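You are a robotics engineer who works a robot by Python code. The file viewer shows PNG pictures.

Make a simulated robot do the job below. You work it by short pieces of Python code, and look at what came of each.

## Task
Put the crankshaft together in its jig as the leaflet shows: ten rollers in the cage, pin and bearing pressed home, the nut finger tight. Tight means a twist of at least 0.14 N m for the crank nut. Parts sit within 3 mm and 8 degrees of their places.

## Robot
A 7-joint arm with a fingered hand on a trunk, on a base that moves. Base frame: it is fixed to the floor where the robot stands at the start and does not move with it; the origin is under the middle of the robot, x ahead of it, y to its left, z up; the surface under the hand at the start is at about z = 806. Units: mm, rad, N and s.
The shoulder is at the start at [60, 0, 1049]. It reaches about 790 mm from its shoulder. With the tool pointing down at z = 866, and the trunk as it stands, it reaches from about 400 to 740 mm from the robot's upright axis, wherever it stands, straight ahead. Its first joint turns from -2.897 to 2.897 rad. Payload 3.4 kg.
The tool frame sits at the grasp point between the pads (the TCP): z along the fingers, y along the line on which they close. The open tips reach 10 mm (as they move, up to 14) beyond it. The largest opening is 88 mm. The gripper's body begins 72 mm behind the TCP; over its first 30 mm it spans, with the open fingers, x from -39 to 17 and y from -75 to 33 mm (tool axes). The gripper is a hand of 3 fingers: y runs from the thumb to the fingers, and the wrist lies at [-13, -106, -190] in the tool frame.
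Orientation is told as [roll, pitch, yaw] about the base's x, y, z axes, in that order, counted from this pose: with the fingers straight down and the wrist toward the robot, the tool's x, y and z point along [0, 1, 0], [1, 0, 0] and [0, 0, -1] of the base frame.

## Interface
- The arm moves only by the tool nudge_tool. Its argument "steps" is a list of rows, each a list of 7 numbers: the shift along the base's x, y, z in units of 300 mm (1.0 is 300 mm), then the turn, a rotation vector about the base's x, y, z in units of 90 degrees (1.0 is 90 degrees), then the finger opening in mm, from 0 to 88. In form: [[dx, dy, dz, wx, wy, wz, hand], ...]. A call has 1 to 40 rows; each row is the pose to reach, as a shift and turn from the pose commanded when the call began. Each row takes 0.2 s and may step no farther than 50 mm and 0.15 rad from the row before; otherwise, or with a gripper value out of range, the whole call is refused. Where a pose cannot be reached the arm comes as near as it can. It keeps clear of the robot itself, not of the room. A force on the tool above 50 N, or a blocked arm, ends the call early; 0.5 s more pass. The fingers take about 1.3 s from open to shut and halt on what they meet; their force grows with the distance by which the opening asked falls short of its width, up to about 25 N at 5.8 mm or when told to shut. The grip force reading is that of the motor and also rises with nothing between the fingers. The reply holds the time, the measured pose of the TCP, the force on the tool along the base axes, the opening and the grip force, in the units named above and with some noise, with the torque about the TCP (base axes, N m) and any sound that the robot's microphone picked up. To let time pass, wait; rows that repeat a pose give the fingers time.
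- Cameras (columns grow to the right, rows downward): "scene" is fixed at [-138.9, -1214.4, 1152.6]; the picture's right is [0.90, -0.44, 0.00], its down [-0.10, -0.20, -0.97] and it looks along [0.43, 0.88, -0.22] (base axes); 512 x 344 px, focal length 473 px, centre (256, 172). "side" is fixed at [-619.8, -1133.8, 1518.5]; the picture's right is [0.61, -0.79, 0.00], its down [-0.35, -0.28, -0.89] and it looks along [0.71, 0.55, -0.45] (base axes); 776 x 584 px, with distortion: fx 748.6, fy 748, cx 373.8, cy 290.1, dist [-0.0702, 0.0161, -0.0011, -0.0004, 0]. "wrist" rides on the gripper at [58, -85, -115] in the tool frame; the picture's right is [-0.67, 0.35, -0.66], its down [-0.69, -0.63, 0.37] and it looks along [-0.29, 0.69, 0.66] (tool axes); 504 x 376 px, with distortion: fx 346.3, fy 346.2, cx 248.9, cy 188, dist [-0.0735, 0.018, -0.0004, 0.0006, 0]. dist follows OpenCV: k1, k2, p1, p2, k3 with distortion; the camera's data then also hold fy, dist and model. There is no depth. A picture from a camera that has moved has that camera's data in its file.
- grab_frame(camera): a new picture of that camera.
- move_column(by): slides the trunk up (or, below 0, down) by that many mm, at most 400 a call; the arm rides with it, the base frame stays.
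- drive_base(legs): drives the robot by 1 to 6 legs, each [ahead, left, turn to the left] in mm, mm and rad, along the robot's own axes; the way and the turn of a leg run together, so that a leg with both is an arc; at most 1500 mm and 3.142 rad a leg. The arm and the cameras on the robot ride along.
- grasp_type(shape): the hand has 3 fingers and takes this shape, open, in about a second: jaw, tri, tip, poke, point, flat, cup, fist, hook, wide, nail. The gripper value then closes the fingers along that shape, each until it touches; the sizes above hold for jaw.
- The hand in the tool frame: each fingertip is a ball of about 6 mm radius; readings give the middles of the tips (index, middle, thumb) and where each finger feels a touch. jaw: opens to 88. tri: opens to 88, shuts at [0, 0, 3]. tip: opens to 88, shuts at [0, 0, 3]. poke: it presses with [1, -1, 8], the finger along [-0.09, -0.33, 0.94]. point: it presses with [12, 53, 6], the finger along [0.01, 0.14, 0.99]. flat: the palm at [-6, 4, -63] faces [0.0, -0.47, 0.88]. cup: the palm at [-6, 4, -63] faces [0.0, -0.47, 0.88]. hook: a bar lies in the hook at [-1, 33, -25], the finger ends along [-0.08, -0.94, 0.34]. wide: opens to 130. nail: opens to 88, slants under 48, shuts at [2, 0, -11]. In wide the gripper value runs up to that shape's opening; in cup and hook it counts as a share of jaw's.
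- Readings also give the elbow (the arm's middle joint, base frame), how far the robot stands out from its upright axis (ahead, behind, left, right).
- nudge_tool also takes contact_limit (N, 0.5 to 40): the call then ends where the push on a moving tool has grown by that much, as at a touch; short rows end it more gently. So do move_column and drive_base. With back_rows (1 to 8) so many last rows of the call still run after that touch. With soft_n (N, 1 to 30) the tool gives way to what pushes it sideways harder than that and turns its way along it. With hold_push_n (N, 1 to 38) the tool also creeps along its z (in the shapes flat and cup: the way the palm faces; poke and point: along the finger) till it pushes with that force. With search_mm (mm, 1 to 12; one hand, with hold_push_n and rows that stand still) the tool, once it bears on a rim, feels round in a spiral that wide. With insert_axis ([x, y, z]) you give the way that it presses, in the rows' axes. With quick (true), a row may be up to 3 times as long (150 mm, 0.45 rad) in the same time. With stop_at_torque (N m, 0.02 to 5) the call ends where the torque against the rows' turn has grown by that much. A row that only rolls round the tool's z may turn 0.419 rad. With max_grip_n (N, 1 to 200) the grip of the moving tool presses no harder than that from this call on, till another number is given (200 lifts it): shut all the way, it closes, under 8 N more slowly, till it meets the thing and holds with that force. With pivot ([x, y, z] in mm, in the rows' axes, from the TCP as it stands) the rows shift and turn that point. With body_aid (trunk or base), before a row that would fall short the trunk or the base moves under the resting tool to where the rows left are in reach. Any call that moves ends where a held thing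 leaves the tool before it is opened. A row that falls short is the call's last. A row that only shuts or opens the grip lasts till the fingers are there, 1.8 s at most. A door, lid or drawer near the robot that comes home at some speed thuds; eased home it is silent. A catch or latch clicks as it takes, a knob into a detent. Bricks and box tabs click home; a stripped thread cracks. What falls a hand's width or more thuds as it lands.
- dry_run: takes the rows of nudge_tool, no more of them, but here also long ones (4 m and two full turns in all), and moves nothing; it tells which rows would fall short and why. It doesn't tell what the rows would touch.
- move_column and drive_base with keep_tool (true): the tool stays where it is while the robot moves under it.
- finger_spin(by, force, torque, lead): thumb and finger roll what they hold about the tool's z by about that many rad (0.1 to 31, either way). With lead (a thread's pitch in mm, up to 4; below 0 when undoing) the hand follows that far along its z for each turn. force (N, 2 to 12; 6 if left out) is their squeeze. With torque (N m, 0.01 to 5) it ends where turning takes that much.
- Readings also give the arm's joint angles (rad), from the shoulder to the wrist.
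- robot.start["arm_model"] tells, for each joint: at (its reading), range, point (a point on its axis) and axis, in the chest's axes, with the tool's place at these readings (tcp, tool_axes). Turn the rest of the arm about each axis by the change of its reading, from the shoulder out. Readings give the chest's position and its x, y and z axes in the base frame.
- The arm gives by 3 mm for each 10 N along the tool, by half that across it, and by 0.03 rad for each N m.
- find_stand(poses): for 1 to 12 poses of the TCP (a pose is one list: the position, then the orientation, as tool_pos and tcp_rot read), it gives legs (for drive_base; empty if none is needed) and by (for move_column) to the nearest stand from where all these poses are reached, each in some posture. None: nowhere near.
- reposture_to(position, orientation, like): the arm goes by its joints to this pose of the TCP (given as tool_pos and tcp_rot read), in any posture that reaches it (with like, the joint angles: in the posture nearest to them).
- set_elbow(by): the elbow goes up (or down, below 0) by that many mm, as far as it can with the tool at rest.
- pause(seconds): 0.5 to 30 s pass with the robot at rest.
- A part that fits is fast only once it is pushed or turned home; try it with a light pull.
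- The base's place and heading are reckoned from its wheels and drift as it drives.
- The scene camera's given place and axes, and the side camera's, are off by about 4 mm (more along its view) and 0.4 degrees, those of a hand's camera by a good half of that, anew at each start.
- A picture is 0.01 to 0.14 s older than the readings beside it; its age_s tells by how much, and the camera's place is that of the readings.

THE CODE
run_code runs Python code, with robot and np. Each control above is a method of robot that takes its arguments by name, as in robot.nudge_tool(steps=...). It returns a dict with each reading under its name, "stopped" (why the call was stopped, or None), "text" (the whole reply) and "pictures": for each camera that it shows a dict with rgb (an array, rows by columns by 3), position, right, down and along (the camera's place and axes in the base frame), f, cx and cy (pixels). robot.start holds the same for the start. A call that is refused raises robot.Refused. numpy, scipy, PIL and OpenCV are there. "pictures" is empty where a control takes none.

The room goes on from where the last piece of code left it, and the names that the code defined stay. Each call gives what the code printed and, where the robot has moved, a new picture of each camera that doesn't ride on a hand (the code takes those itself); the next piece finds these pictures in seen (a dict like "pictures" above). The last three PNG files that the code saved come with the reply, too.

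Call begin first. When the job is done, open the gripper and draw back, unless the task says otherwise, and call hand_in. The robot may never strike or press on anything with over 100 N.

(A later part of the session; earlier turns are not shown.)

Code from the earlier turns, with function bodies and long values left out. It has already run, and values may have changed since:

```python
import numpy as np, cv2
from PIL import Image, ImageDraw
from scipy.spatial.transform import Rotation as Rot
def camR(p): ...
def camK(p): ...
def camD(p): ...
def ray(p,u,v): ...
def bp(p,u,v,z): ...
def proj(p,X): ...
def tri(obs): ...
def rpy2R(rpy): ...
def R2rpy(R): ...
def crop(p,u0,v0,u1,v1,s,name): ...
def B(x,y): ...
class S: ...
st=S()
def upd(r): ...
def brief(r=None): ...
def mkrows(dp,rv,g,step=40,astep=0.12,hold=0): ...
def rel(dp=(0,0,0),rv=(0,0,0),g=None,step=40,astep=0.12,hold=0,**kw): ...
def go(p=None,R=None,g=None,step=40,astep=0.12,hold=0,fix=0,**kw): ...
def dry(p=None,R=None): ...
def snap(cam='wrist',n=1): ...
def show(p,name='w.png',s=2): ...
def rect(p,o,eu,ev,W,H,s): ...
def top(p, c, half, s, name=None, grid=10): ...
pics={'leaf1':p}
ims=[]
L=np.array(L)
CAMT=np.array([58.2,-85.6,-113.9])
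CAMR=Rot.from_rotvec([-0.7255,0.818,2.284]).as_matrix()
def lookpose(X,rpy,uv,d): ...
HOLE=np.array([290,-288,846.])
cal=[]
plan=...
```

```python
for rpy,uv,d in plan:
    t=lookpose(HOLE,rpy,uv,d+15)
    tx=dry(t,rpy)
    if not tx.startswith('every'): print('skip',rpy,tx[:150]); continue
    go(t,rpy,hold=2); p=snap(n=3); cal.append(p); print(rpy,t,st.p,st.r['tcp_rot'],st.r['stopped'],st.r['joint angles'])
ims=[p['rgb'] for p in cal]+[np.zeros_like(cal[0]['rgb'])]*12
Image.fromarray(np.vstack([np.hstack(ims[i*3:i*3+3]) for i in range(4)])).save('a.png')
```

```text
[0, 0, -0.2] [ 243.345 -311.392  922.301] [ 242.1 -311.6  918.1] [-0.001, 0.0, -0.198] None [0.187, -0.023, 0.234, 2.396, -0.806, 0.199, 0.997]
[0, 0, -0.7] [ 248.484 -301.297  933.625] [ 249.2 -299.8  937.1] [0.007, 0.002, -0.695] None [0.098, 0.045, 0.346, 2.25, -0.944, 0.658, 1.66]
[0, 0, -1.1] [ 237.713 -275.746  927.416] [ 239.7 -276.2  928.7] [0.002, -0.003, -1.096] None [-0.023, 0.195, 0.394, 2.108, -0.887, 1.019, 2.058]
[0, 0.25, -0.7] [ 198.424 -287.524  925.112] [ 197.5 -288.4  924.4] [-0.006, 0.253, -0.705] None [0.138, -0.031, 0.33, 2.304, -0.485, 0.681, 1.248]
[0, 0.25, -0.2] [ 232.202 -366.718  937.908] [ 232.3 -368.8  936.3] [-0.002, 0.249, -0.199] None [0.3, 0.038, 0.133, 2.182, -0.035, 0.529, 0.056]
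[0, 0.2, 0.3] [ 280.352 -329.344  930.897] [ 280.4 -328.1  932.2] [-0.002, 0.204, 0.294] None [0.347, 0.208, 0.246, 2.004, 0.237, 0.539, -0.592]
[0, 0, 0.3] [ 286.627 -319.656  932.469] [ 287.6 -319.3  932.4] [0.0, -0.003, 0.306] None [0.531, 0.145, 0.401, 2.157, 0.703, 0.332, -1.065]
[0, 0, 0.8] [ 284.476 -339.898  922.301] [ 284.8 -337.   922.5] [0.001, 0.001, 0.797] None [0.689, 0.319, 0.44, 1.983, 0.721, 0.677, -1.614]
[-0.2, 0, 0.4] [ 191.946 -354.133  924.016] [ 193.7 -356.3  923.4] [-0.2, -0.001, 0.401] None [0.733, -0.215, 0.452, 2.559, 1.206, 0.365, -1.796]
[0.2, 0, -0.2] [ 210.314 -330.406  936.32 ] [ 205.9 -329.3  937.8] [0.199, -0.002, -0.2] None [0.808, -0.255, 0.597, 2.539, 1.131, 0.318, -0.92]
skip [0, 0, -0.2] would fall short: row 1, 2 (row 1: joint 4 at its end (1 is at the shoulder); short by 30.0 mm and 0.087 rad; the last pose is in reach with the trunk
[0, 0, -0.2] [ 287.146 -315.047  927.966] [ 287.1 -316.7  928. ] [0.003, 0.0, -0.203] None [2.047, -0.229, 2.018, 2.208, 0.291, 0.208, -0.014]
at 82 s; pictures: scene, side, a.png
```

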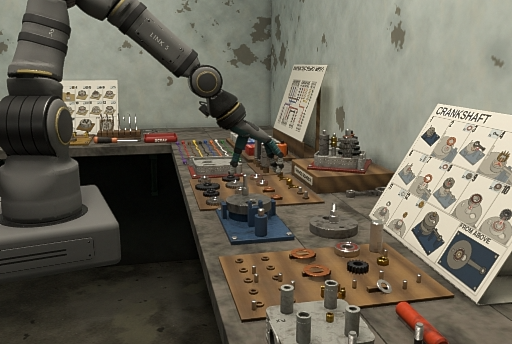

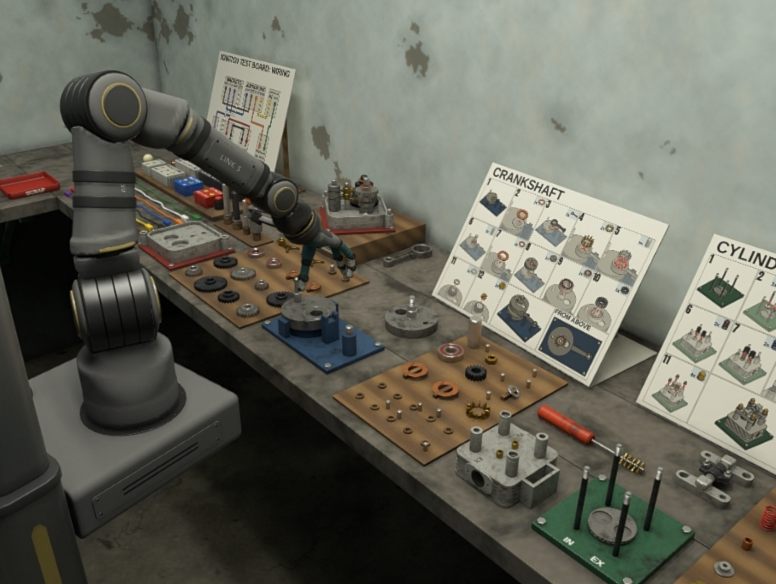

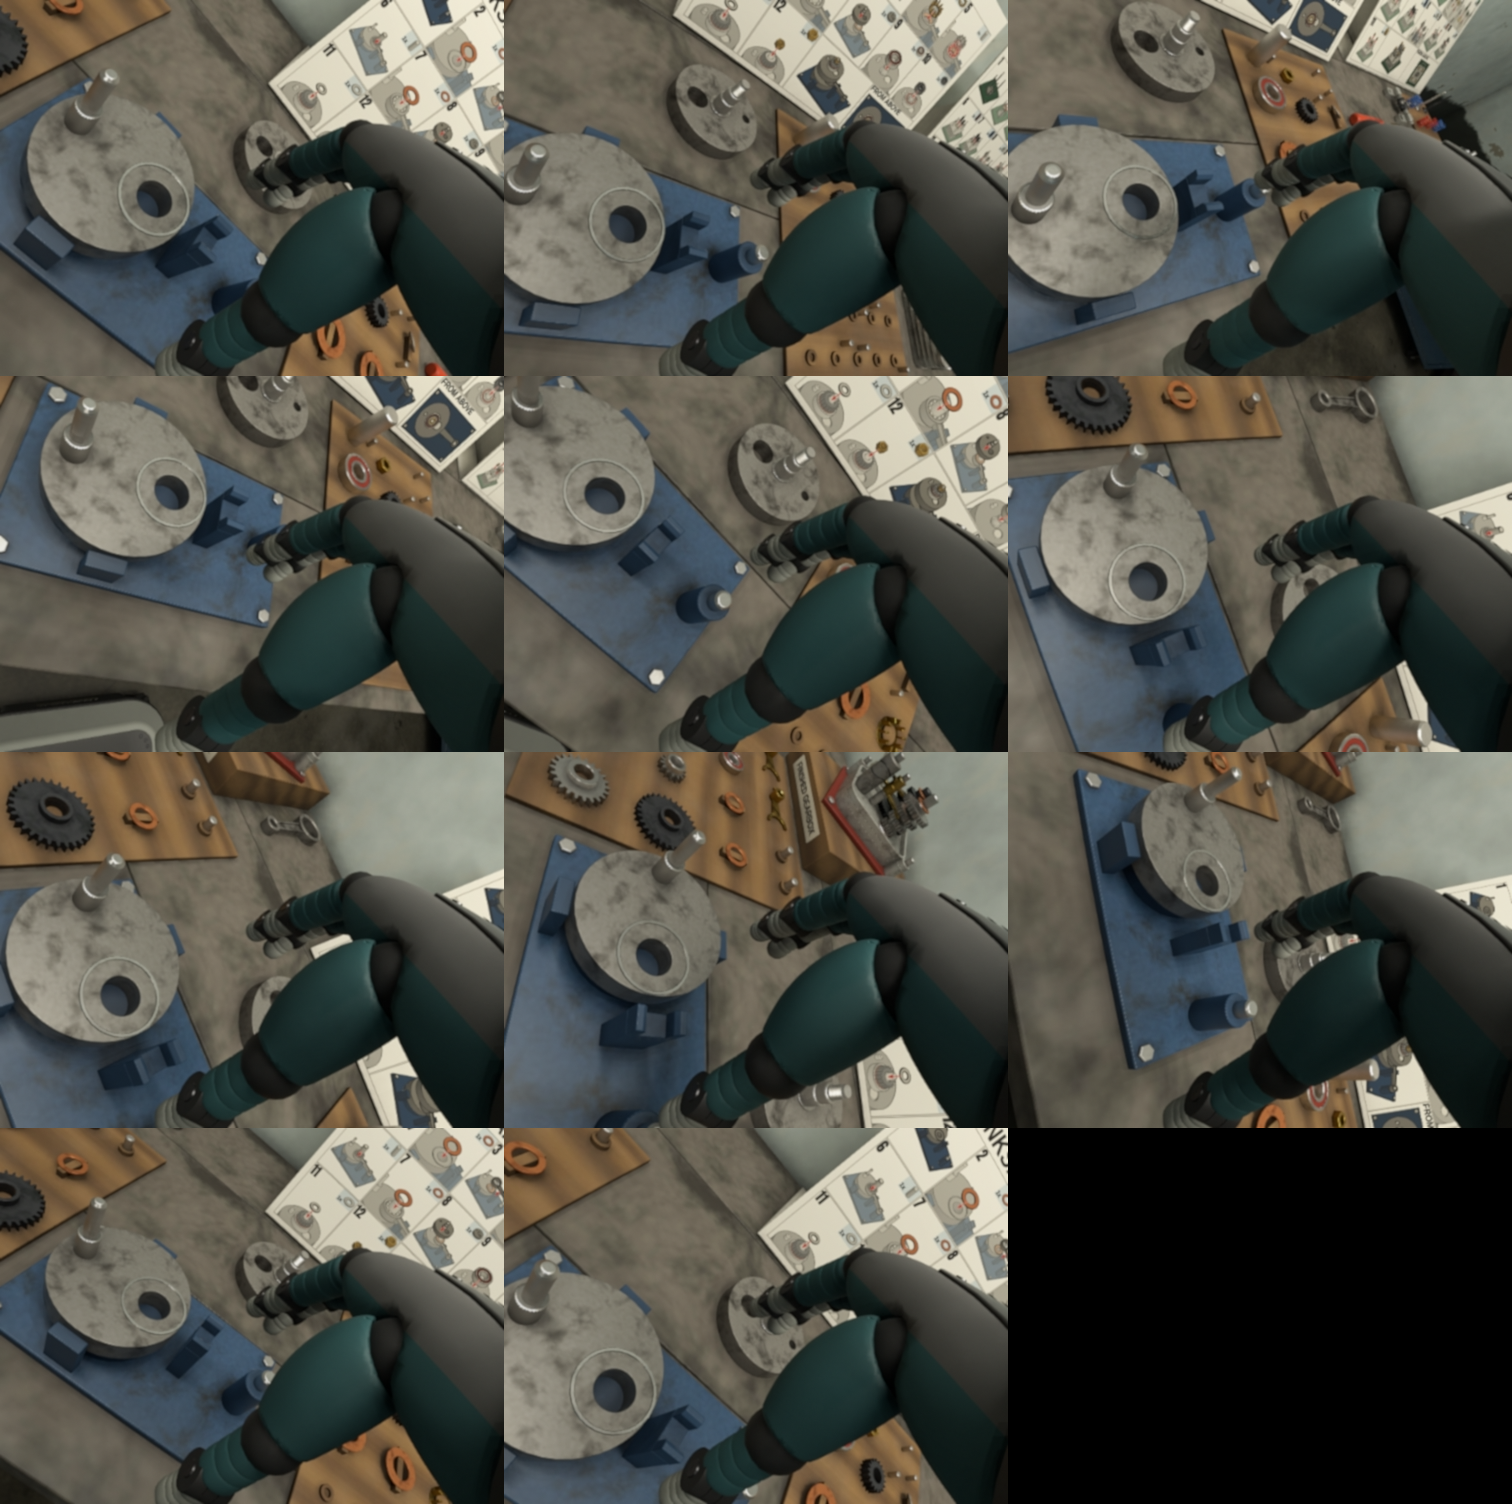

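```python
from scipy.optimize import least_squares
from scipy.sparse import lil_matrix
import pickle,time
mask=np.full((376,504),255,np.uint8)
cv2.fillPoly(mask,[np.array([(140,376),(150,345),(185,305),(235,275),(262,225),(238,180),(262,148),(345,112),(440,132),(504,170),(504,376)])],0)
sift=cv2.SIFT_create(contrastThreshold=0.012)
views=cal+[pics['j1']]
F=[]
for p in views:
    g=cv2.resize(cv2.cvtColor(p['rgb'],cv2.COLOR_RGB2GRAY),None,fx=2,fy=2,interpolation=cv2.INTER_CUBIC)
    k,d=sift.detectAndCompute(g,cv2.resize(mask,None,fx=2,fy=2,interpolation=cv2.INTER_NEAREST))
    sz=np.array([a.size for a in k])/2; uv=(np.array([a.pt for a in k])-0.25+0.5)/2-0.5
    ok=(sz>2.0)&(sz<12); F.append((uv[ok],d[ok]))
print([len(f[0]) for f in F])
par={}
def find(a):
    while par.setdefault(a,a)!=a: a=par[a]
    return a
bf=cv2.BFMatcher()
for i in range(len(views)):
    for j in range(i):
        for m,n in bf.knnMatch(F[i][1],F[j][1],k=2):
            if m.distance<0.75*n.distance:
                X,res=tri([(views[i],*F[i][0][m.queryIdx]),(views[j],*F[j][0][m.trainIdx])])
                if np.abs(res).max()<3 and 780<X[2]<1100: par[find((i,m.queryIdx))]=find((j,m.trainIdx))
tr={}
for a in list(par): tr.setdefault(find(a),[]).append(a)
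tracks=[t for t in tr.values() if len(t)>=3 and len({a[0] for a in t})==len(t)]
print(len(tracks),sum(map(len,tracks)))
X0=np.array([tri([(views[i],*F[i][0][k]) for i,k in t])[0] for t in tracks])
oi=np.array([i for t in tracks for i,k in t]); oj=np.array([j for j,t in enumerate(tracks) for a in t]); ouv=np.array([F[i][0][k] for t in tracks for i,k in t])
print(np.bincount(oi))
def corr(p,h,d=np.zeros(6)):
    q=dict(p); Rc=camR(p).T; U,_,Vt=np.linalg.svd(Rc); Rc=U@Vt
    q['position']=np.array(p['position'])+Rc@h[:3]+d[:3]; Rn=Rot.from_rotvec(d[3:]).as_matrix()@Rc@Rot.from_rotvec(h[3:]).as_matrix()
    q['right'],q['down'],q['along']=Rn.T; return q
nv=len(views)
def ba(sp,sr):
    def f(x):
        h=x[:6]*[1,1,1,.003,.003,.003]; D=x[6:6+6*nv].reshape(nv,6)*[1,1,1,.003,.003,.003]; X=x[6+6*nv:].reshape(-1,3); r=np.zeros((len(oi),2))
        for i in range(nv):
            m=oi==i
            if m.any(): r[m]=proj(corr(views[i],h,D[i]),X[oj[m]])-ouv[m]
        r=r/0.3; r=r/np.sqrt(np.sqrt(1+(r**2).sum(1,keepdims=True)))**1.5
        return np.r_[r.ravel(),(D/[sp,sp,sp,sr,sr,sr]).ravel(),h/[3,3,3,.005,.005,.005]]
    x=np.r_[np.zeros(6+6*nv),X0.ravel()]
    Sp=lil_matrix((2*len(oi)+6*nv+6,len(x)),dtype=int)
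    for n,(i,j) in enumerate(zip(oi,oj)):
        Sp[2*n:2*n+2,:6]=1; Sp[2*n:2*n+2,6+6*i:12+6*i]=1; Sp[2*n:2*n+2,6+6*nv+3*j:9+6*nv+3*j]=1
    for n in range(6*nv): Sp[2*len(oi)+n,6+n]=1
    for n in range(6): Sp[2*len(oi)+6*nv+n,n]=1
    o=least_squares(f,x,jac_sparsity=Sp,max_nfev=60,x_scale='jac')
    x=o.x; h=x[:6]*[1,1,1,.003,.003,.003]; D=x[6:6+6*nv].reshape(nv,6)*[1,1,1,.003,.003,.003]; X=x[6+6*nv:].reshape(-1,3)
    r=np.concatenate([proj(corr(views[i],h,D[i]),X[oj[oi==i]])-ouv[oi==i] for i in range(nv) if (oi==i).any()])
    print('cost',o.cost,'h',h[:3],h[3:]*1000,'med res',np.median(np.linalg.norm(r,axis=1))); return h,D,X
t0=time.time()
h1,D1,X1=ba(0.03,0.0001); h2,D2,X2=ba(0.7,0.002); print(D2*[1,1,1,1000,1000,1000],time.time()-t0)
```

```text
[745, 823, 753, 603, 623, 503, 560, 727, 417, 701, 616, 690]
597 2711
[328 270 127 191 284 202 196 110  95 328 288 292]
cost 1825.8717487468443 h [ 0.6   -1.467 -0.084] [-5.132  9.131 -3.07 ] med res 0.486753523197251
cost 774.8841064922992 h [ 0.745 -0.485  1.406] [-2.901  3.339 -3.172] med res 0.121413145447376
[[ 0.589  0.157 -0.35   0.06   0.051  1.56 ]
 [-0.676 -0.888 -0.101  0.579  1.249  1.735]
 [ 0.587  0.335  0.179  0.99  -0.432  1.608]
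 [-0.979 -0.161  0.868 -0.93   0.09  -0.065]
 [ 0.23   0.306  0.299 -1.096 -0.458 -0.311]
 [-0.1   -0.346  0.417 -0.273  0.796 -2.484]
 [ 0.157  0.237  0.295  0.107  0.106 -0.072]
 [-0.611 -0.099 -0.667 -0.291 -0.179 -0.201]
 [ 0.045  0.288  0.53   0.799 -0.778  0.543]
 [-0.334 -0.526 -0.818 -1.239 -0.026 -1.685]
 [ 0.914  0.124 -0.491  0.385 -1.092 -0.748]
 [ 0.17   0.568 -0.145  0.402  0.807  0.456]] 19.904651880264282
at 82 s; pictures: none, as the robot has not moved
```

```python
src3 = r'''
import scipy.sparse as sps, scipy.sparse.linalg as spl
from scipy.spatial import cKDTree
_sift=cv2.SIFT_create(contrastThreshold=0.010)
MASK=np.full((376,504),255,np.uint8)
cv2.fillPoly(MASK,[np.array([(140,376),(150,345),(175,290),(200,240),(225,185),(262,148),(345,112),(440,132),(504,170),(504,376)])],0)
def feats(p):
    if 'F' not in p:
        g=cv2.resize(cv2.cvtColor(p['rgb'],cv2.COLOR_RGB2GRAY),None,fx=2,fy=2,interpolation=cv2.INTER_CUBIC)
        k,d=_sift.detectAndCompute(g,cv2.resize(MASK,None,fx=2,fy=2,interpolation=cv2.INTER_NEAREST))
        sz=np.array([a.size for a in k])/2; uv=(np.array([a.pt for a in k])+0.25)/2-0.5
        ok=(sz>2.0)&(sz<12); d=d[ok]; d=np.sqrt(d/d.sum(1,keepdims=True)); p['F']=(uv[ok],d.astype(np.float32))
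    return p['F']
def ortho(M):
    U,_,Vt=np.linalg.svd(M); return U@Vt
def setpose(p,c,Rc):
    q=dict(p); q['position']=np.array(c,float); q['right'],q['down'],q['along']=np.array(Rc).T; return q
def rawpose(p):
    if 'raw' not in p: p['raw']=(np.array(p['position'],float),ortho(camR(p).T))
    return p['raw']
KW=(346.3,346.2,248.9,188.0); DW=(-0.0735,0.018,-0.0004,0.0006)
def pc(c):
    x=c[:,0]/c[:,2]; y=c[:,1]/c[:,2]; k1,k2,p1,p2=DW; r2=x*x+y*y; f=1+k1*r2+k2*r2**2
    return np.stack([KW[0]*(x*f+2*p1*x*y+p2*(r2+2*x*x))+KW[2],KW[1]*(y*f+p1*(r2+2*y*y)+2*p2*x*y)+KW[3]],1)
def pjac(C,Rc,X):
    # C (n,3), Rc (n,3,3), X (n,3): uv, d/dX, d/dpose(world shift, world turn)
    d=X-C; c=np.einsum('nji,nj->ni',Rc,d); uv=pc(c)
    Jc=np.stack([(pc(c+np.eye(3)[k]*1e-3)-uv)/1e-3 for k in range(3)],2)
    JX=np.einsum('nak,njk->naj',Jc,Rc); Jw=np.cross(JX,d[:,None,:])
    return uv,JX,np.concatenate([-JX,Jw],2)
def bundle(views,X,oi,oj,ouv,h,iters=12,sp=0.5,sr=0.0012,fixh=False):
    nv=len(views); raw=[rawpose(p) for p in views]
    C=np.array([p['position'] for p in views],float); Rc=np.array([ortho(camR(p).T) for p in views]); X=X.copy(); h=h.copy(); n=len(oi); N=6+6*nv+3*len(X)
    for it in range(iters):
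        uv,JX,Jp=pjac(C[oi],Rc[oi],X[oj]); r=uv-ouv; e=np.linalg.norm(r,axis=1); k=max(0.3,2.0*0.6**it)
        w=np.sqrt(1/(1+(e/k)**2))/0.2
        rows=np.repeat(np.arange(2*n),9); cols=np.concatenate([np.broadcast_to((6+6*oi)[:,None,None]+np.arange(6),(n,2,6)),np.broadcast_to((6+6*nv+3*oj)[:,None,None]+np.arange(3),(n,2,3))],2).ravel()
        J=sps.csr_matrix(((np.concatenate([Jp,JX],2)*w[:,None,None]).ravel(),(rows,cols)),shape=(2*n,N)); rr=(r*w[:,None]).ravel()
        P=np.zeros((6*nv+6,6+6*nv)); pr=np.zeros(6*nv+6); W=np.r_[[1/sp]*3,[1/sr]*3]
        for i,(c0,R0_) in enumerate(raw):
            Wi=W*views[i].get('wt',1.)
            pr[6*i:6*i+6]=np.r_[C[i]-c0-R0_@h[:3],Rot.from_matrix(Rc[i]@(R0_@Rot.from_rotvec(h[3:]).as_matrix()).T).as_rotvec()]*Wi
            P[6*i:6*i+6,6+6*i:12+6*i]=np.diag(Wi); P[6*i:6*i+3,:3]=-R0_*Wi[0]; P[6*i+3:6*i+6,3:6]=-R0_*Wi[3]
        Wh=np.r_[[1/2.5]*3,[1/.004]*3]; P[-6:,:6]=np.diag(Wh)*(1e4 if fixh else 1); pr[-6:]=0 if fixh else h*Wh
        P=sps.hstack([sps.csr_matrix(P),sps.csr_matrix((6*nv+6,3*len(X)))]); J=sps.vstack([J,P]).tocsr(); rr=np.r_[rr,pr]
        H=(J.T@J).tocsr(); g=J.T@rr; m=6+6*nv
        Hpp=np.zeros((len(X),3,3)); np.add.at(Hpp,oj,np.einsum('nai,naj->nij',JX*w[:,None,None],JX*w[:,None,None])); Hi=np.linalg.inv(Hpp+np.eye(3)*1e-4)
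        HI=sps.bsr_matrix((Hi,np.arange(len(X)),np.arange(len(X)+1))); Bm=H[:m,m:]; BH=Bm@HI
        Sm=H[:m,:m].toarray()-(BH@Bm.T).toarray(); dc=-np.linalg.solve(Sm,g[:m]-BH@g[m:]); dX=-(HI@(g[m:]+Bm.T@dc))
        h+=dc[:6]; D=dc[6:].reshape(nv,6); C+=D[:,:3]; Rc=Rot.from_rotvec(D[:,3:]).as_matrix()@Rc; X+=dX.reshape(-1,3)
    uv,_,_=pjac(C[oi],Rc[oi],X[oj]); e=np.linalg.norm(uv-ouv,axis=1)
    return [setpose(p,c,R) for p,c,R in zip(views,C,Rc)],X,h,e,np.sqrt(np.diag(np.linalg.inv(Sm))[:6]),pr[:-6].reshape(nv,6)/W,np.sqrt(np.linalg.eigvalsh(Hi)[:,2])
def hcorr(p,h):
    c,R=rawpose(p); return setpose(p,c+R@h[:3],R@Rot.from_rotvec(h[3:]).as_matrix())
def rays(p,uv):
    x=cv2.undistortPointsIter(np.array(uv,float).reshape(-1,1,2),camK(p),camD(p),None,None,(3,50,1e-9))[:,0]
    d=np.c_[x,np.ones(len(x))]@camR(p); return d/np.linalg.norm(d,axis=1,keepdims=True)
def mktracks(views,tol,minlen=3):
    F=[feats(p) for p in views]; D=[rays(p,f[0]) for p,f in zip(views,F)]; par={}; mem={}
    def find(a):
        while par.setdefault(a,a)!=a: a=par[a]
        return a
    M=[]
    for i in range(len(views)):
        for j in range(i):
            b=np.array(views[i]['position'])-np.array(views[j]['position'])
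            if np.linalg.norm(b)<8: continue
            nrm=np.cross(D[i],b); nrm/=np.linalg.norm(nrm,axis=1,keepdims=True); ep=np.abs(nrm@D[j].T)*346
            sim=F[i][1]@F[j][1].T; sim[ep>tol]=0
            o=np.argsort(-sim,1)[:,:2]; a=np.arange(len(sim)); d1=np.sqrt(np.maximum(2-2*sim[a,o[:,0]],0)); d2=np.sqrt(np.maximum(2-2*sim[a,o[:,1]],0))
            ok=(d1<0.42)&(d1<0.75*d2)&(np.argmax(sim,0)[o[:,0]]==a)
            M+=[(d1[k],(i,k),(j,o[k,0])) for k in a[ok]]
    for d,a,b in sorted(M):
        ra,rb=find(a),find(b)
        if ra==rb: continue
        sa=mem.setdefault(ra,{ra[0]}); sb=mem.setdefault(rb,{rb[0]})
        if sa&sb: continue
        par[ra]=rb; mem[rb]=sa|sb
    tr={}
    for a in list(par): tr.setdefault(find(a),[]).append(a)
    T=[];X=[]
    for t in tr.values():
        while len(t)>=minlen:
            d=np.array([D[i][k] for i,k in t]); o=np.array([views[i]['position'] for i,k in t]); Mx=np.eye(3)-d[:,:,None]*d[:,None,:]
            x=np.linalg.solve(Mx.sum(0)+1e-9*np.eye(3),np.einsum('nij,nj->i',Mx,o)); v=x-o; e=np.linalg.norm(np.cross(v,d),axis=1)/np.linalg.norm(v,axis=1)*346
            if e.max()<tol:
                if 780<x[2]<1100 and (d@d.T).min()<0.997 and ((v*d).sum(1)>100).all(): T.append(t); X.append(x)
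                break
            t=[a for n_,a in enumerate(t) if n_!=np.argmax(e)]
    oi=np.array([i for t in T for i,k in t]); oj=np.array([j for j,t in enumerate(T) for a in t])
    return np.array(X),oi,oj,np.array([F[i][0][k] for t in T for i,k in t]),np.array([F[i][1][k] for t in T for i,k in t])
class Map: pass
def buildmap(views,h,fixh=False):
    for p in views: feats(p); rawpose(p)
    vs=[p if p.get('loc') else hcorr(p,h) for p in views]
    for tol in (3.5,1.0):
        X,oi,oj,ouv,de=mktracks(vs,tol); vs,X,h,e,sh,dv,sx=bundle(vs,X,oi,oj,ouv,h,fixh=fixh)
        print('tracks',len(X),'obs',len(oi),'med',np.median(e).round(3),'h',h[:3],h[3:]*1000,'sd',sh[:3],sh[3:]*1000,'view rms',dv.std(0)*[1,1,1,1e3,1e3,1e3])
    ok=(e<0.5); cnt=np.bincount(oj[ok],minlength=len(X)); ok&=cnt[oj]>=3
    for v in vs: v['loc']=True
    m=Map(); m.X=X; m.oj=oj[ok]; m.de=de[ok]; m.h=h; m.views=vs; m.off=np.zeros(6); print('per view',np.bincount(oi[ok]))
    return m
def localize(p,m,rad=7,verb=False,ps=1.0):
    q=hcorr(p,m.h); Ro=Rot.from_rotvec(m.off[3:]).as_matrix(); c0=Ro@np.array(q['position'])+m.off[:3]; R0_=Ro@camR(q).T; c=c0.copy(); Rc=R0_.copy(); uvf,df=feats(p); tree=cKDTree(uvf)
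    for rd in (rad,1.5):
        cc=(m.X[m.oj]-c)@Rc; vis=np.where((cc[:,2]>50)&(np.hypot(cc[:,0],cc[:,1])<1.1*cc[:,2]))[0]; uv=pc(cc[vis]); best={}
        for o,nb in zip(vis,tree.query_ball_point(uv,rd)):
            if nb:
                sm=df[nb]@m.de[o]; k=int(np.argmax(sm))
                if sm[k]>0.89 and sm[k]>best.get(m.oj[o],(0,))[0]: best[m.oj[o]]=(sm[k],nb[k])
        if len(best)<8: print('localize: few',len(best)); q=setpose(p,c,Rc); q['n']=0; q['sd']=np.ones(3); q['dv']=c-c0; return q
        X=m.X[list(best)]; ouv=uvf[[b[1] for b in best.values()]]; n=len(X)
        for it in range(14):
            uv,JX,Jp=pjac(np.tile(c,(n,1)),np.tile(Rc,(n,1,1)),X); r=uv-ouv; e=np.linalg.norm(r,axis=1); k=max(0.25,rd*0.5*0.6**it); w=np.sqrt(1/(1+(e/k)**2))/0.25
            W=np.r_[[1/ps]*3,[1/(0.003*ps)]*3]; J=np.vstack([(Jp*w[:,None,None]).reshape(-1,6),np.diag(W)]); rr=np.r_[(r*w[:,None]).ravel(),np.r_[c-c0,Rot.from_matrix(Rc@R0_.T).as_rotvec()]*W]
            Hi=np.linalg.inv(J.T@J); d=-Hi@J.T@rr; c=c+d[:3]; Rc=Rot.from_rotvec(d[3:]).as_matrix()@Rc
    q=setpose(p,c,Rc); q['n']=int((e<0.6).sum()); q['loc']=True; v=Rc@np.array([-7,29,151.]); A=np.c_[np.eye(3),-np.cross(np.eye(3),v).T.T*1]
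    A=np.c_[np.eye(3),np.cross(np.eye(3),v).T]; q['sd']=np.sqrt(np.diag(A@Hi@A.T)); q['dv']=c-c0
    if verb: print('loc n',q['n'],'/',n,'med',np.median(e).round(2),'d',c-c0,Rot.from_matrix(Rc@R0_.T).as_rotvec()*1000,'sd tcp',q['sd'])
    return q
'''
open('h3.py','w').write(src3); exec(src3)
t0=time.time(); M=buildmap(cal+[pics['j1']],np.zeros(6)); print(time.time()-t0)
for k in ['tip44','nail7','tri44','b2','o2']: q=localize(pics[k],M,verb=True); print(q['position'])
```

```text
tracks 764 obs 3534 med 0.142 h [ 0.69  -0.415  1.355] [-2.927  3.522 -3.571] sd [0.695 0.428 0.926] [1.366 0.946 1.475] view rms [0.561 0.404 0.541 0.73  0.643 1.275]
tracks 753 obs 3442 med 0.139 h [ 0.701 -0.337  1.346] [-2.568  3.464 -3.732] sd [0.696 0.428 0.926] [1.364 0.943 1.475] view rms [0.571 0.405 0.545 0.718 0.643 1.246]
per view [356 271 123 169 290 228 224 112 100 366 295 319]
7.559595584869385
loc n 233 / 265 med 0.23 d [ 0.785  0.066 -0.24 ] [0.13  0.603 0.143] sd tcp [0.037 0.05  0.155]
[ 213.119 -257.528 1092.052]
loc n 240 / 264 med 0.21 d [ 0.787  0.026 -0.191] [0.207 0.686 0.253] sd tcp [0.036 0.05  0.149]
[ 213.121 -257.568 1092.102]
loc n 248 / 274 med 0.22 d [ 0.765 -0.018 -0.191] [0.331 0.659 0.237] sd tcp [0.035 0.048 0.147]
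[ 213.099 -257.612 1092.102]
localize: few 0
[ 143.301 -545.761 1094.506]
loc n 147 / 198 med 0.39 d [ 0.439 -0.593  0.204] [ 0.597 -0.596 -0.616] sd tcp [0.22  0.287 0.42 ]
[ 195.383 -386.1   1171.595]
at 82 s; pictures: none, as the robot has not moved
```

```python
go([300,-400,1130],[0,0,-0.2]); brief()
upd(robot.move_column(by=-140)); brief(); print(st.r['joint angles'])
upd(robot.reposture_to(position=[300,-400,1000],orientation=[0,0,-0.2],like=[0.17,0,0,1.9,0,0.7,0])); brief(); print(st.r['joint angles'],st.r['elbow'],st.r['chest position'])
```

```text
t 83.4 pos [298.0, -398.8, 1129.5] rot [0.005, 0.0, -0.201] F [0.3, 0.2, 0.2] T [0.0, -0.02, 0.01] gap 82.1 gf 0.0 stop: None
    joints allow a turn about the tool's z of: [1.92, -1.92]
t 85.8 pos [297.5, -399.1, 988.9] rot [0.005, 0.0, -0.201] F [0.1, -0.5, -0.3] T [0.02, 0.0, -0.02] gap 82.1 gf 0.0 stop: None
[1.382, -0.124, 1.073, 1.717, 0.209, 0.845, -0.159]
t 88.0 pos [299.5, -399.1, 1000.3] rot [0.003, -0.003, -0.2] F [-0.9, -0.2, -0.1] T [-0.01, 0.02, 0.0] gap 82.1 gf 0.0 stop: None
[0.496, -0.051, 0.258, 1.669, 0.045, 0.874, -0.047] [-108.8, -320.0, 1170.3] [-192.3, -316.4, 909.1]
at 88 s; pictures: scene, side
```

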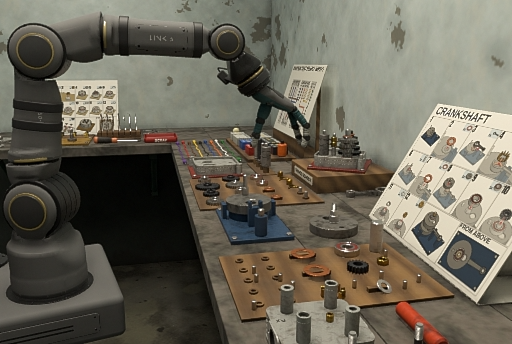

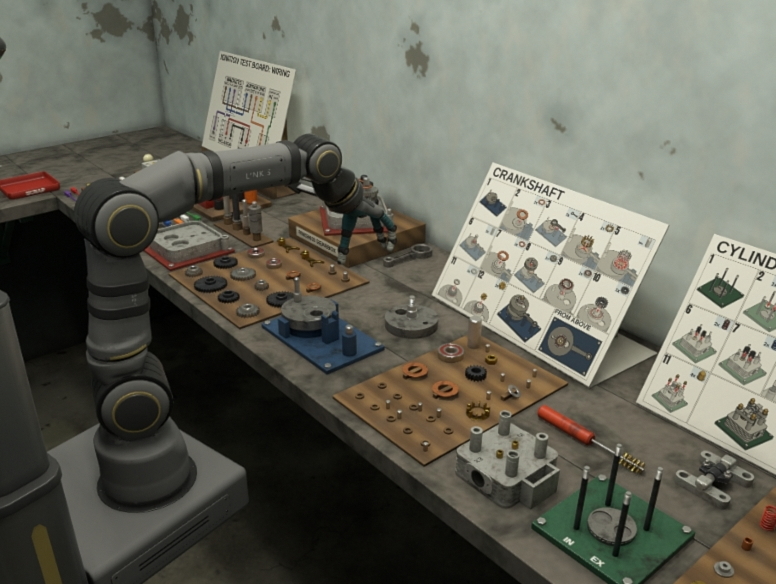

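```python
L=np.array([np.r_[p['tR'].T@(rawpose(p)[0]-p['tp']),Rot.from_matrix(p['tR'].T@rawpose(p)[1]).as_rotvec()] for p in cal+[pics[k] for k in ['leaf1','o1','o2','leaf2','leaf3','b1','b2','j1','tip7']]])
print(L.mean(0),L.std(0)); CAMT=L.mean(0)[:3]; CAMR=Rot.from_rotvec(L.mean(0)[3:]).as_matrix()
src4=r'''
def he(m): return CAMT+CAMR@m.h[:3], CAMR@Rot.from_rotvec(m.h[3:]).as_matrix()
def toolof(q,m=None):
    t,R=he(m or M); Rt=camR(q).T@R.T; return np.array(q['position'])-Rt@t,Rt
def look(n=2,verb=False,**kw):
    q=localize(snap(n=n),M,verb=verb,**kw); q['P'],q['R']=toolof(q); st.q=q; return q
'''
open('h4.py','w').write(src4); exec(src4)
go([285,-300,915],[0,0,-0.2],hold=2); q=look(verb=True); P0=q['P'].copy(); cum=np.zeros(3)
for d in [[0,0,0],[1,0,0],[1,0,0],[1,0,0],[1,0,0],[-1,0,0],[-1,0,0],[-1,0,0],[-1,0,0],[0,1,0],[0,1,0],[0,1,0],[0,-1,0],[0,-1,0],[0,-1,0],[0,0,-1],[0,0,-1],[0,0,-3],[0,0,-5],[0,0,-5],[0,0,5],[0,0,10]]:
    rel(d,hold=1); cum+=d; q=look(n=1); print(cum,'true',q['P']-P0,'read',st.p-P0,'rpy',(R2rpy(q['R'])-[0,0,-0.2])*1000,q['n'])
```

```text
[  58.582  -85.608 -113.802   -0.726    0.818    2.283] [0.659 0.701 0.752 0.001 0.002 0.002]
loc n 258 / 286 med 0.21 d [ 1.009 -0.105 -0.049] [-1.9   -0.228 -0.78 ] sd tcp [0.025 0.026 0.082]
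[0. 0. 0.] true [-0.126  0.575 -0.441] read [-0.327 -0.383 -0.242] rpy [-5.793  0.015 -0.57 ] 251
[1. 0. 0.] true [ 0.145  0.525 -0.474] read [ 0.073 -0.283 -0.342] rpy [-5.78   0.012 -0.768] 266
[2. 0. 0.] true [ 2.517 -0.404  0.152] read [ 1.773 -1.583  1.158] rpy [-5.669  0.21  -0.687] 252
[3. 0. 0.] true [ 2.737 -0.816  0.789] read [ 3.673 -0.983  0.758] rpy [-5.525 -0.218 -0.84 ] 244
[4. 0. 0.] true [ 3.13  -0.73   0.392] read [ 3.973 -0.983  0.458] rpy [-5.502 -0.402 -0.724] 247
[3. 0. 0.] true [ 3.136 -1.205  0.931] read [ 3.673 -2.783  1.058] rpy [-5.784 -0.068 -0.875] 252
[2. 0. 0.] true [ 1.681 -1.758  1.226] read [ 1.673 -1.483  1.558] rpy [-5.43  -0.657 -0.966] 249
[1. 0. 0.] true [ 1.089 -1.401  1.156] read [ 1.173 -0.983  1.358] rpy [-5.671 -0.038 -0.977] 255
[0. 0. 0.] true [ 0.25  -1.291  0.922] read [-0.227 -2.083  1.458] rpy [-5.553 -0.123 -0.643] 256
[0. 1. 0.] true [-0.542 -0.936  1.716] read [-2.027 -1.383  2.058] rpy [-5.641  0.16  -0.698] 255
[0. 2. 0.] true [-0.092  0.498  1.36 ] read [-0.427  1.017  2.058] rpy [-5.683  0.002 -0.413] 237
[0. 3. 0.] true [-0.079  1.64   1.164] read [-0.627  1.017  1.058] rpy [-5.155 -0.273 -0.642] 241
[0. 2. 0.] true [-0.201  0.969  1.012] read [-1.327 -0.683  1.358] rpy [-6.106 -0.042 -0.693] 257
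[0. 1. 0.] true [-0.097 -0.038  1.229] read [-0.027 -1.083  2.458] rpy [-5.656 -0.006 -0.689] 263
[0. 0. 0.] true [-0.041 -0.971  1.163] read [-0.827 -1.983  0.958] rpy [-5.645 -0.664 -0.662] 258
[ 0.  0. -1.] true [ 0.239 -1.364  0.013] read [-0.027 -2.583  0.058] rpy [-5.275 -0.405 -0.676] 260
[ 0.  0. -2.] true [ 0.226 -1.101 -1.025] read [ 1.073 -2.483 -0.442] rpy [-5.551  0.19  -0.866] 254
[ 0.  0. -5.] true [ 0.186 -1.36  -3.859] read [-0.727 -2.383 -3.742] rpy [-5.39   0.1   -0.889] 277
[  0.   0. -10.] true [ 0.905 -0.956 -8.205] read [-0.027 -1.583 -9.242] rpy [-5.971  0.407 -0.894] 256
[  0.   0. -15.] true [  0.92   -1.766 -13.822] read [  0.373  -3.283 -14.242] rpy [-5.593  0.528 -0.861] 237
[  0.   0. -10.] true [ 0.507 -1.222 -9.248] read [ 0.573 -1.783 -8.342] rpy [-5.689 -0.284 -0.86 ] 244
[0. 0. 0.] true [ 0.951 -1.88   0.321] read [ 0.973 -3.083  1.358] rpy [-5.572 -0.377 -0.863] 254
at 103 s; pictures: scene, side
```

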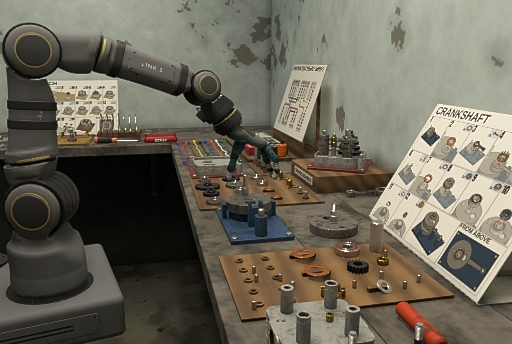

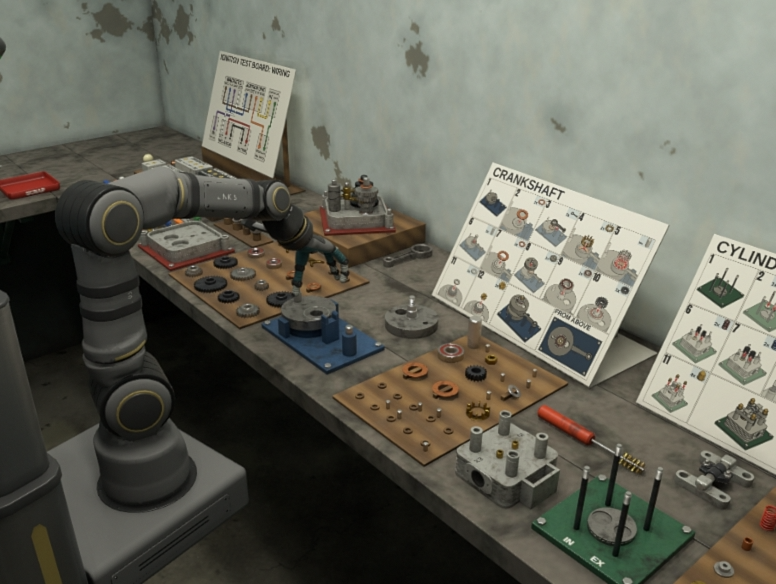

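```python
def test(name,f,n=8):
    q=look(n=1); P=q['P']; E=[]
    for i in range(n):
        d=f(i); q=look(n=1); E.append(q['P']-P-d); P=q['P']
    E=np.array(E); print(name,'rms',np.sqrt((E**2).mean(0)),'mean',E.mean(0)); return E
def f0(i): upd(robot.pause(seconds=0.5)); return np.zeros(3)
def f1(i): rel([0,0,0],hold=1); return np.zeros(3)
def mk(**kw):
    def f(i):
        d=np.array([0,0,-3. if i%4<2 else 3.]); rel(d,**kw); return d
    return f
test('pause',f0,4); test('zero',f1,4)
print(test('z plain',mk())); test('z hold4',mk(hold=4)); test('z slow',mk(step=0.5)); test('z contact',mk(contact_limit=3)); brief()
```

```text
pause rms [0.238 0.28  0.118] mean [-0.112  0.138  0.041]
zero rms [0.006 0.022 0.011] mean [-0.003 -0.006  0.004]
z plain rms [0.571 0.422 0.935] mean [-0.047  0.043 -0.109]
[[ 0.606  0.128  0.625]
 [-0.562 -0.184  0.077]
 [ 0.87   0.408 -0.979]
 [-0.841 -0.336 -0.17 ]
 [ 0.058 -0.803  0.756]
 [-0.47   0.433  0.896]
 [-0.364  0.447 -2.058]
 [ 0.325  0.253 -0.023]]
z hold4 rms [0.492 0.496 0.525] mean [-0.017  0.105  0.141]
z slow rms [0.742 0.408 0.515] mean [-0.053 -0.084 -0.074]
z contact rms [0.52  0.428 0.781] mean [0.177 0.055 0.052]
t 138.6 pos [285.5, -300.5, 914.6] rot [-0.004, 0.001, -0.203] F [0.0, 0.4, -0.4] T [0.02, 0.0, 0.04] gap 82.1 gf 0.1 stop: None
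    joints allow a turn about the tool's z of: [1.92, -2.618]
at 139 s; pictures: scene, side
```

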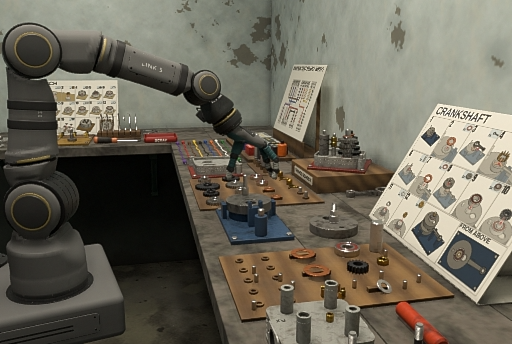

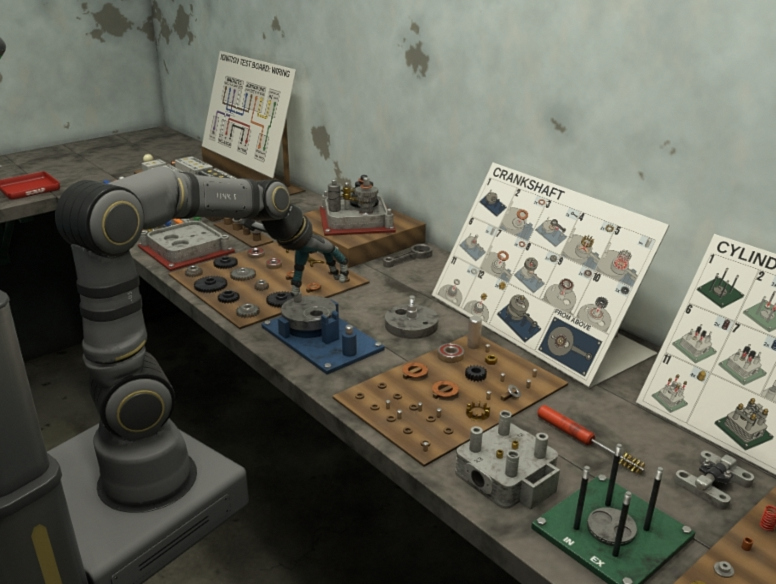

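```python
for a in [0.1,0.25,0.4]:
    def f(i):
        d=np.array([a,0,0]); rel(d,hold=1); return d
    print(test('x%g'%a,f,6).T)
def fc(**kw):
    def f(i):
        d=-3. if i%4<2 else 3.; upd(robot.move_column(by=d,**kw)); return np.array([0,0,d])
    return f
print(test('col',fc()).T); print(test('col contact',fc(contact_limit=3)).T); brief()
```

```text
x0.1 rms [0.253 0.324 0.199] mean [-0.122 -0.03   0.017]
[[ 0.244 -0.171 -0.512 -0.056 -0.148 -0.091]
 [ 0.087  0.047  0.478 -0.228 -0.583  0.018]
 [ 0.414 -0.065 -0.215  0.037 -0.113  0.041]]
x0.25 rms [0.197 0.354 0.111] mean [-0.091 -0.081 -0.067]
[[-0.189  0.2   -0.272  0.066 -0.083 -0.269]
 [-0.827  0.249 -0.006  0.043  0.055  0.001]
 [-0.211 -0.018 -0.045 -0.132 -0.067  0.072]]
x0.4 rms [0.263 0.246 0.598] mean [0.096 0.15  0.022]
[[ 0.063  0.339 -0.006 -0.373  0.229  0.323]
 [ 0.084  0.108  0.031  0.012  0.084  0.58 ]
 [-0.956  0.867 -0.367 -0.045  0.586  0.047]]
col rms [0.355 0.336 0.529] mean [-0.009 -0.006  0.007]
[[ 0.289 -0.198 -0.027 -0.309  0.637 -0.325  0.294 -0.435]
 [-0.356  0.569 -0.178  0.126  0.077 -0.38   0.4   -0.308]
 [-0.281  0.682 -0.443 -0.085  0.667 -0.304 -0.774  0.592]]
col contact rms [0.4   0.424 0.703] mean [0.013 0.054 0.014]
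[[ 0.356 -0.211 -0.19   0.358 -0.179  0.743 -0.565 -0.207]
 [-0.45   0.347  0.642 -0.583  0.331 -0.15  -0.159  0.451]
 [ 0.545 -0.144 -1.186  0.95   0.098  0.552 -0.971  0.27 ]]
t 161.5 pos [290.1, -299.8, 914.2] rot [-0.004, 0.001, -0.203] F [-0.3, 0.4, -0.2] T [0.0, 0.0, -0.02] gap 82.1 gf 0.0 stop: None
at 162 s; pictures: scene, side
```

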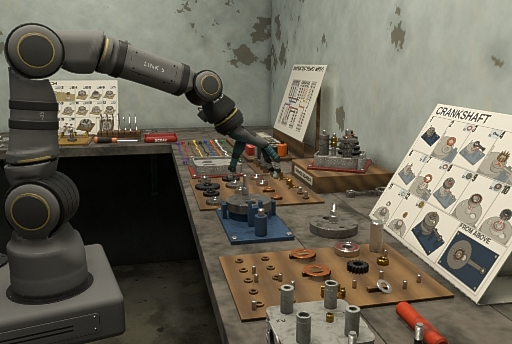

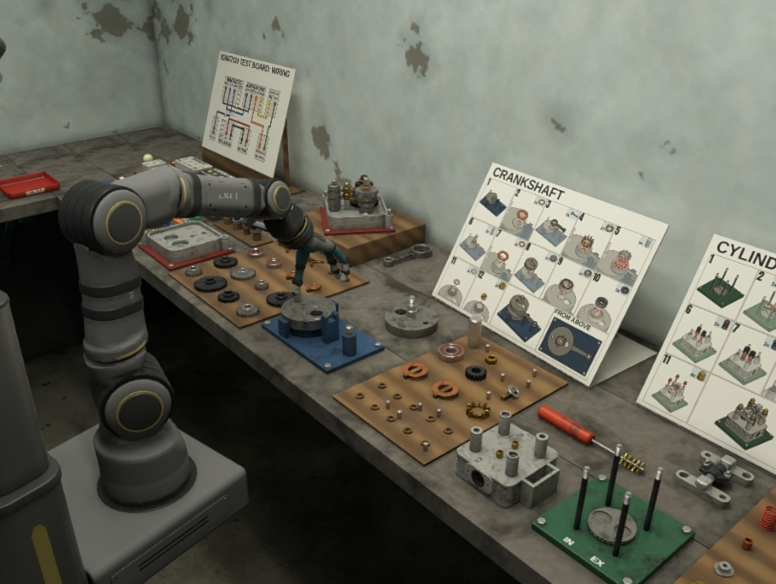

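```python
go([280,-400,1080],[0,0,-0.3]); 
tx=dry([100,-800,1090],[0,0,-0.6]); print(tx)
if tx.startswith('every'): go([100,-800,1090],[0,0,-0.6]); brief()
print(dry([-40,-930,1090],[0,0,-0.6]))
```

```text
would fall short: row 11 (row 11: the arm is stretched; short by 15.0 mm and 0.017 rad; the last pose is in reach with the trunk moved by 100.0 mm; with body_aid the robot looks for a place from which the rows are in reach)
fingertips at the last pose, as now bent (base frame): [[142.0, -822.0, 1085.0], [136.0, -834.0, 1084.0], [58.0, -771.0, 1087.0]]
would fall short: row 13, 14, 15, 16 (row 13: the arm is stretched; short by 38.0 mm and 0.017 rad; no clear posture reaches the last pose from here; it does with the base 0.0 mm ahead and -100.0 to the left and the trunk moved by 150.0; with body_aid the robot looks for a place from which the rows are in reach)
fingertips at the last pose, as now bent (base frame): [[2.0, -952.0, 1085.0], [-4.0, -964.0, 1084.0], [-82.0, -901.0, 1087.0]]
at 163 s; pictures: scene, side
```

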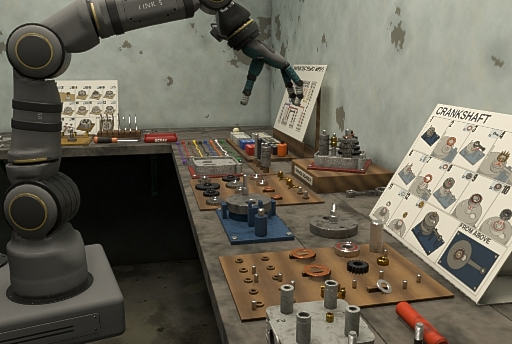

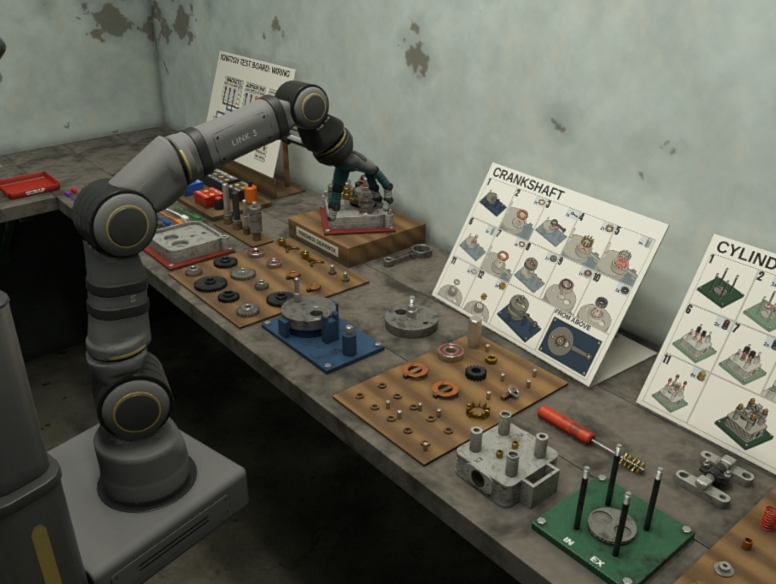

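```python
go([280,-400,950],[0,0,-0.3]); upd(robot.move_column(by=190)); brief()
for t,r_ in [([100,-760,1090],[0,0,-0.6]),([-70,-900,1060],[0,0,-0.6])]:
    tx=dry(t,r_); print(tx)
    if tx.startswith('every'): go(t,r_); brief()
```

```text
t 167.4 pos [278.1, -395.7, 1137.0] rot [0.001, 0.0, -0.298] F [-1.1, 0.2, -0.3] T [-0.01, -0.03, 0.0] gap 82.1 gf 0.0 stop: None
every row is in reach
fingertips at the last pose, as now bent (base frame): [[143.0, -784.0, 1087.0], [136.0, -797.0, 1086.0], [59.0, -733.0, 1089.0]]
t 170.3 pos [97.4, -761.1, 1088.9] rot [-0.003, 0.002, -0.599] F [-0.3, 0.9, -0.1] T [0.01, 0.01, 0.04] gap 82.1 gf 0.0 stop: None
    joints allow a turn about the tool's z of: [2.443, -1.222]
every row is in reach
fingertips at the last pose, as now bent (base frame): [[-25.0, -923.0, 1059.0], [-31.0, -936.0, 1058.0], [-108.0, -872.0, 1060.0]]
t 172.1 pos [-64.8, -897.5, 1061.5] rot [-0.003, 0.002, -0.599] F [-0.4, 0.1, -0.5] T [0.0, 0.02, -0.01] gap 82.1 gf 0.0 stop: None
    joints allow a turn about the tool's z of: [2.094, -0.175]
at 172 s; pictures: scene, side
```

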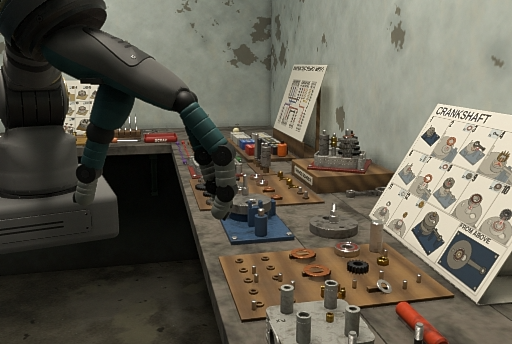

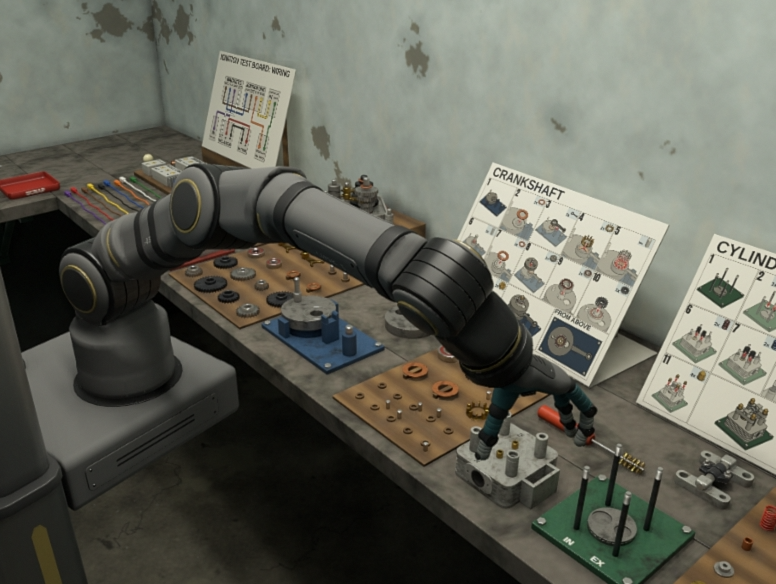

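```python
t,r_=[10,-800,1160],[0,0,-0.35]
tx=dry(t,r_); print(tx[:200])
if not tx.startswith('every'):
    t=[10,-790,1140]; tx=dry(t,r_); print(tx[:200])
if tx.startswith('every'):
    go(t,r_); brief(); ims=[]
    for sh,gs in [('jaw',[44,20,7]),('tip',[44,20,7]),('nail',[44,20,7])]:
        upd(robot.grasp_type(shape=sh)); st.grip=88; row=[]
        for g in gs:
            rel(g=g,hold=1); p=snap('scene',n=4); pics['S%s%d'%(sh,g)]=p
            a=rect(p,st.p+st.R@np.array([0,-50,-50]),st.R[:,1],st.R[:,2],100,70,5); a=(255*(a/255.)**0.7).astype(np.uint8)
            im=Image.fromarray(a); d=ImageDraw.Draw(im)
            for tp in p['tips']: u=(tp[1]+50)*5; v=(tp[2]+50)*5; d.ellipse([u-2,v-2,u+2,v+2],fill=(255,0,0))
            row.append(np.array(im)); print(sh,g,st.r['finger_gap'],p['tips'])
        ims.append(np.hstack(row)); rel(g=88,hold=1)
    Image.fromarray(np.vstack(ims)).save('a.png')
```

```text
every row is in reach
fingertips at the last pose, as now bent (base frame): [[54.0, -815.0, 1157.0], [51.0, -828.0, 1156.0], [-39.0, -785.0, 1159.0]]
t 173.6 pos [8.7, -800.2, 1159.9] rot [0.003, -0.005, -0.353] F [-0.1, 0.0, 0.5] T [-0.01, 0.0, 0.01] gap 82.1 gf 0.0 stop: None
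    joints allow a turn about the tool's z of: [2.618, -0.524]
jaw 44 42.3 [[4.9, 26.8, 2.9], [-9.3, 27.7, 3.3], [0.8, -28.1, 1.6]]
jaw 20 19.0 [[4.7, 14.3, 2.3], [-8.9, 14.5, 2.8], [-0.2, -12.9, 2.1]]
jaw 7 5.4 [[5.0, 9.1, 3.2], [-9.5, 8.7, 3.0], [-0.1, -9.2, 2.9]]
tip 44 44.0 [[-0.9, 27.3, 2.6], [-6.9, -3.0, -40.4], [0.3, -28.9, 3.3]]
tip 20 19.8 [[0.1, 15.1, 2.8], [-6.5, -2.8, -39.8], [-0.2, -16.9, 1.1]]
tip 7 7.6 [[1.5, 9.0, 2.5], [-7.0, -3.4, -40.7], [0.1, -9.2, 2.0]]
nail 44 43.9 [[-0.1, 28.8, -10.4], [-6.7, -3.1, -38.8], [0.0, -28.0, -12.0]]
nail 20 20.1 [[2.5, 16.5, -9.0], [-7.6, -2.3, -40.1], [2.0, -14.9, -11.8]]
nail 7 7.8 [[3.5, 8.3, -9.9], [-7.6, -2.3, -40.1], [2.3, -10.5, -12.0]]
at 206 s; pictures: scene, side, a.png
```

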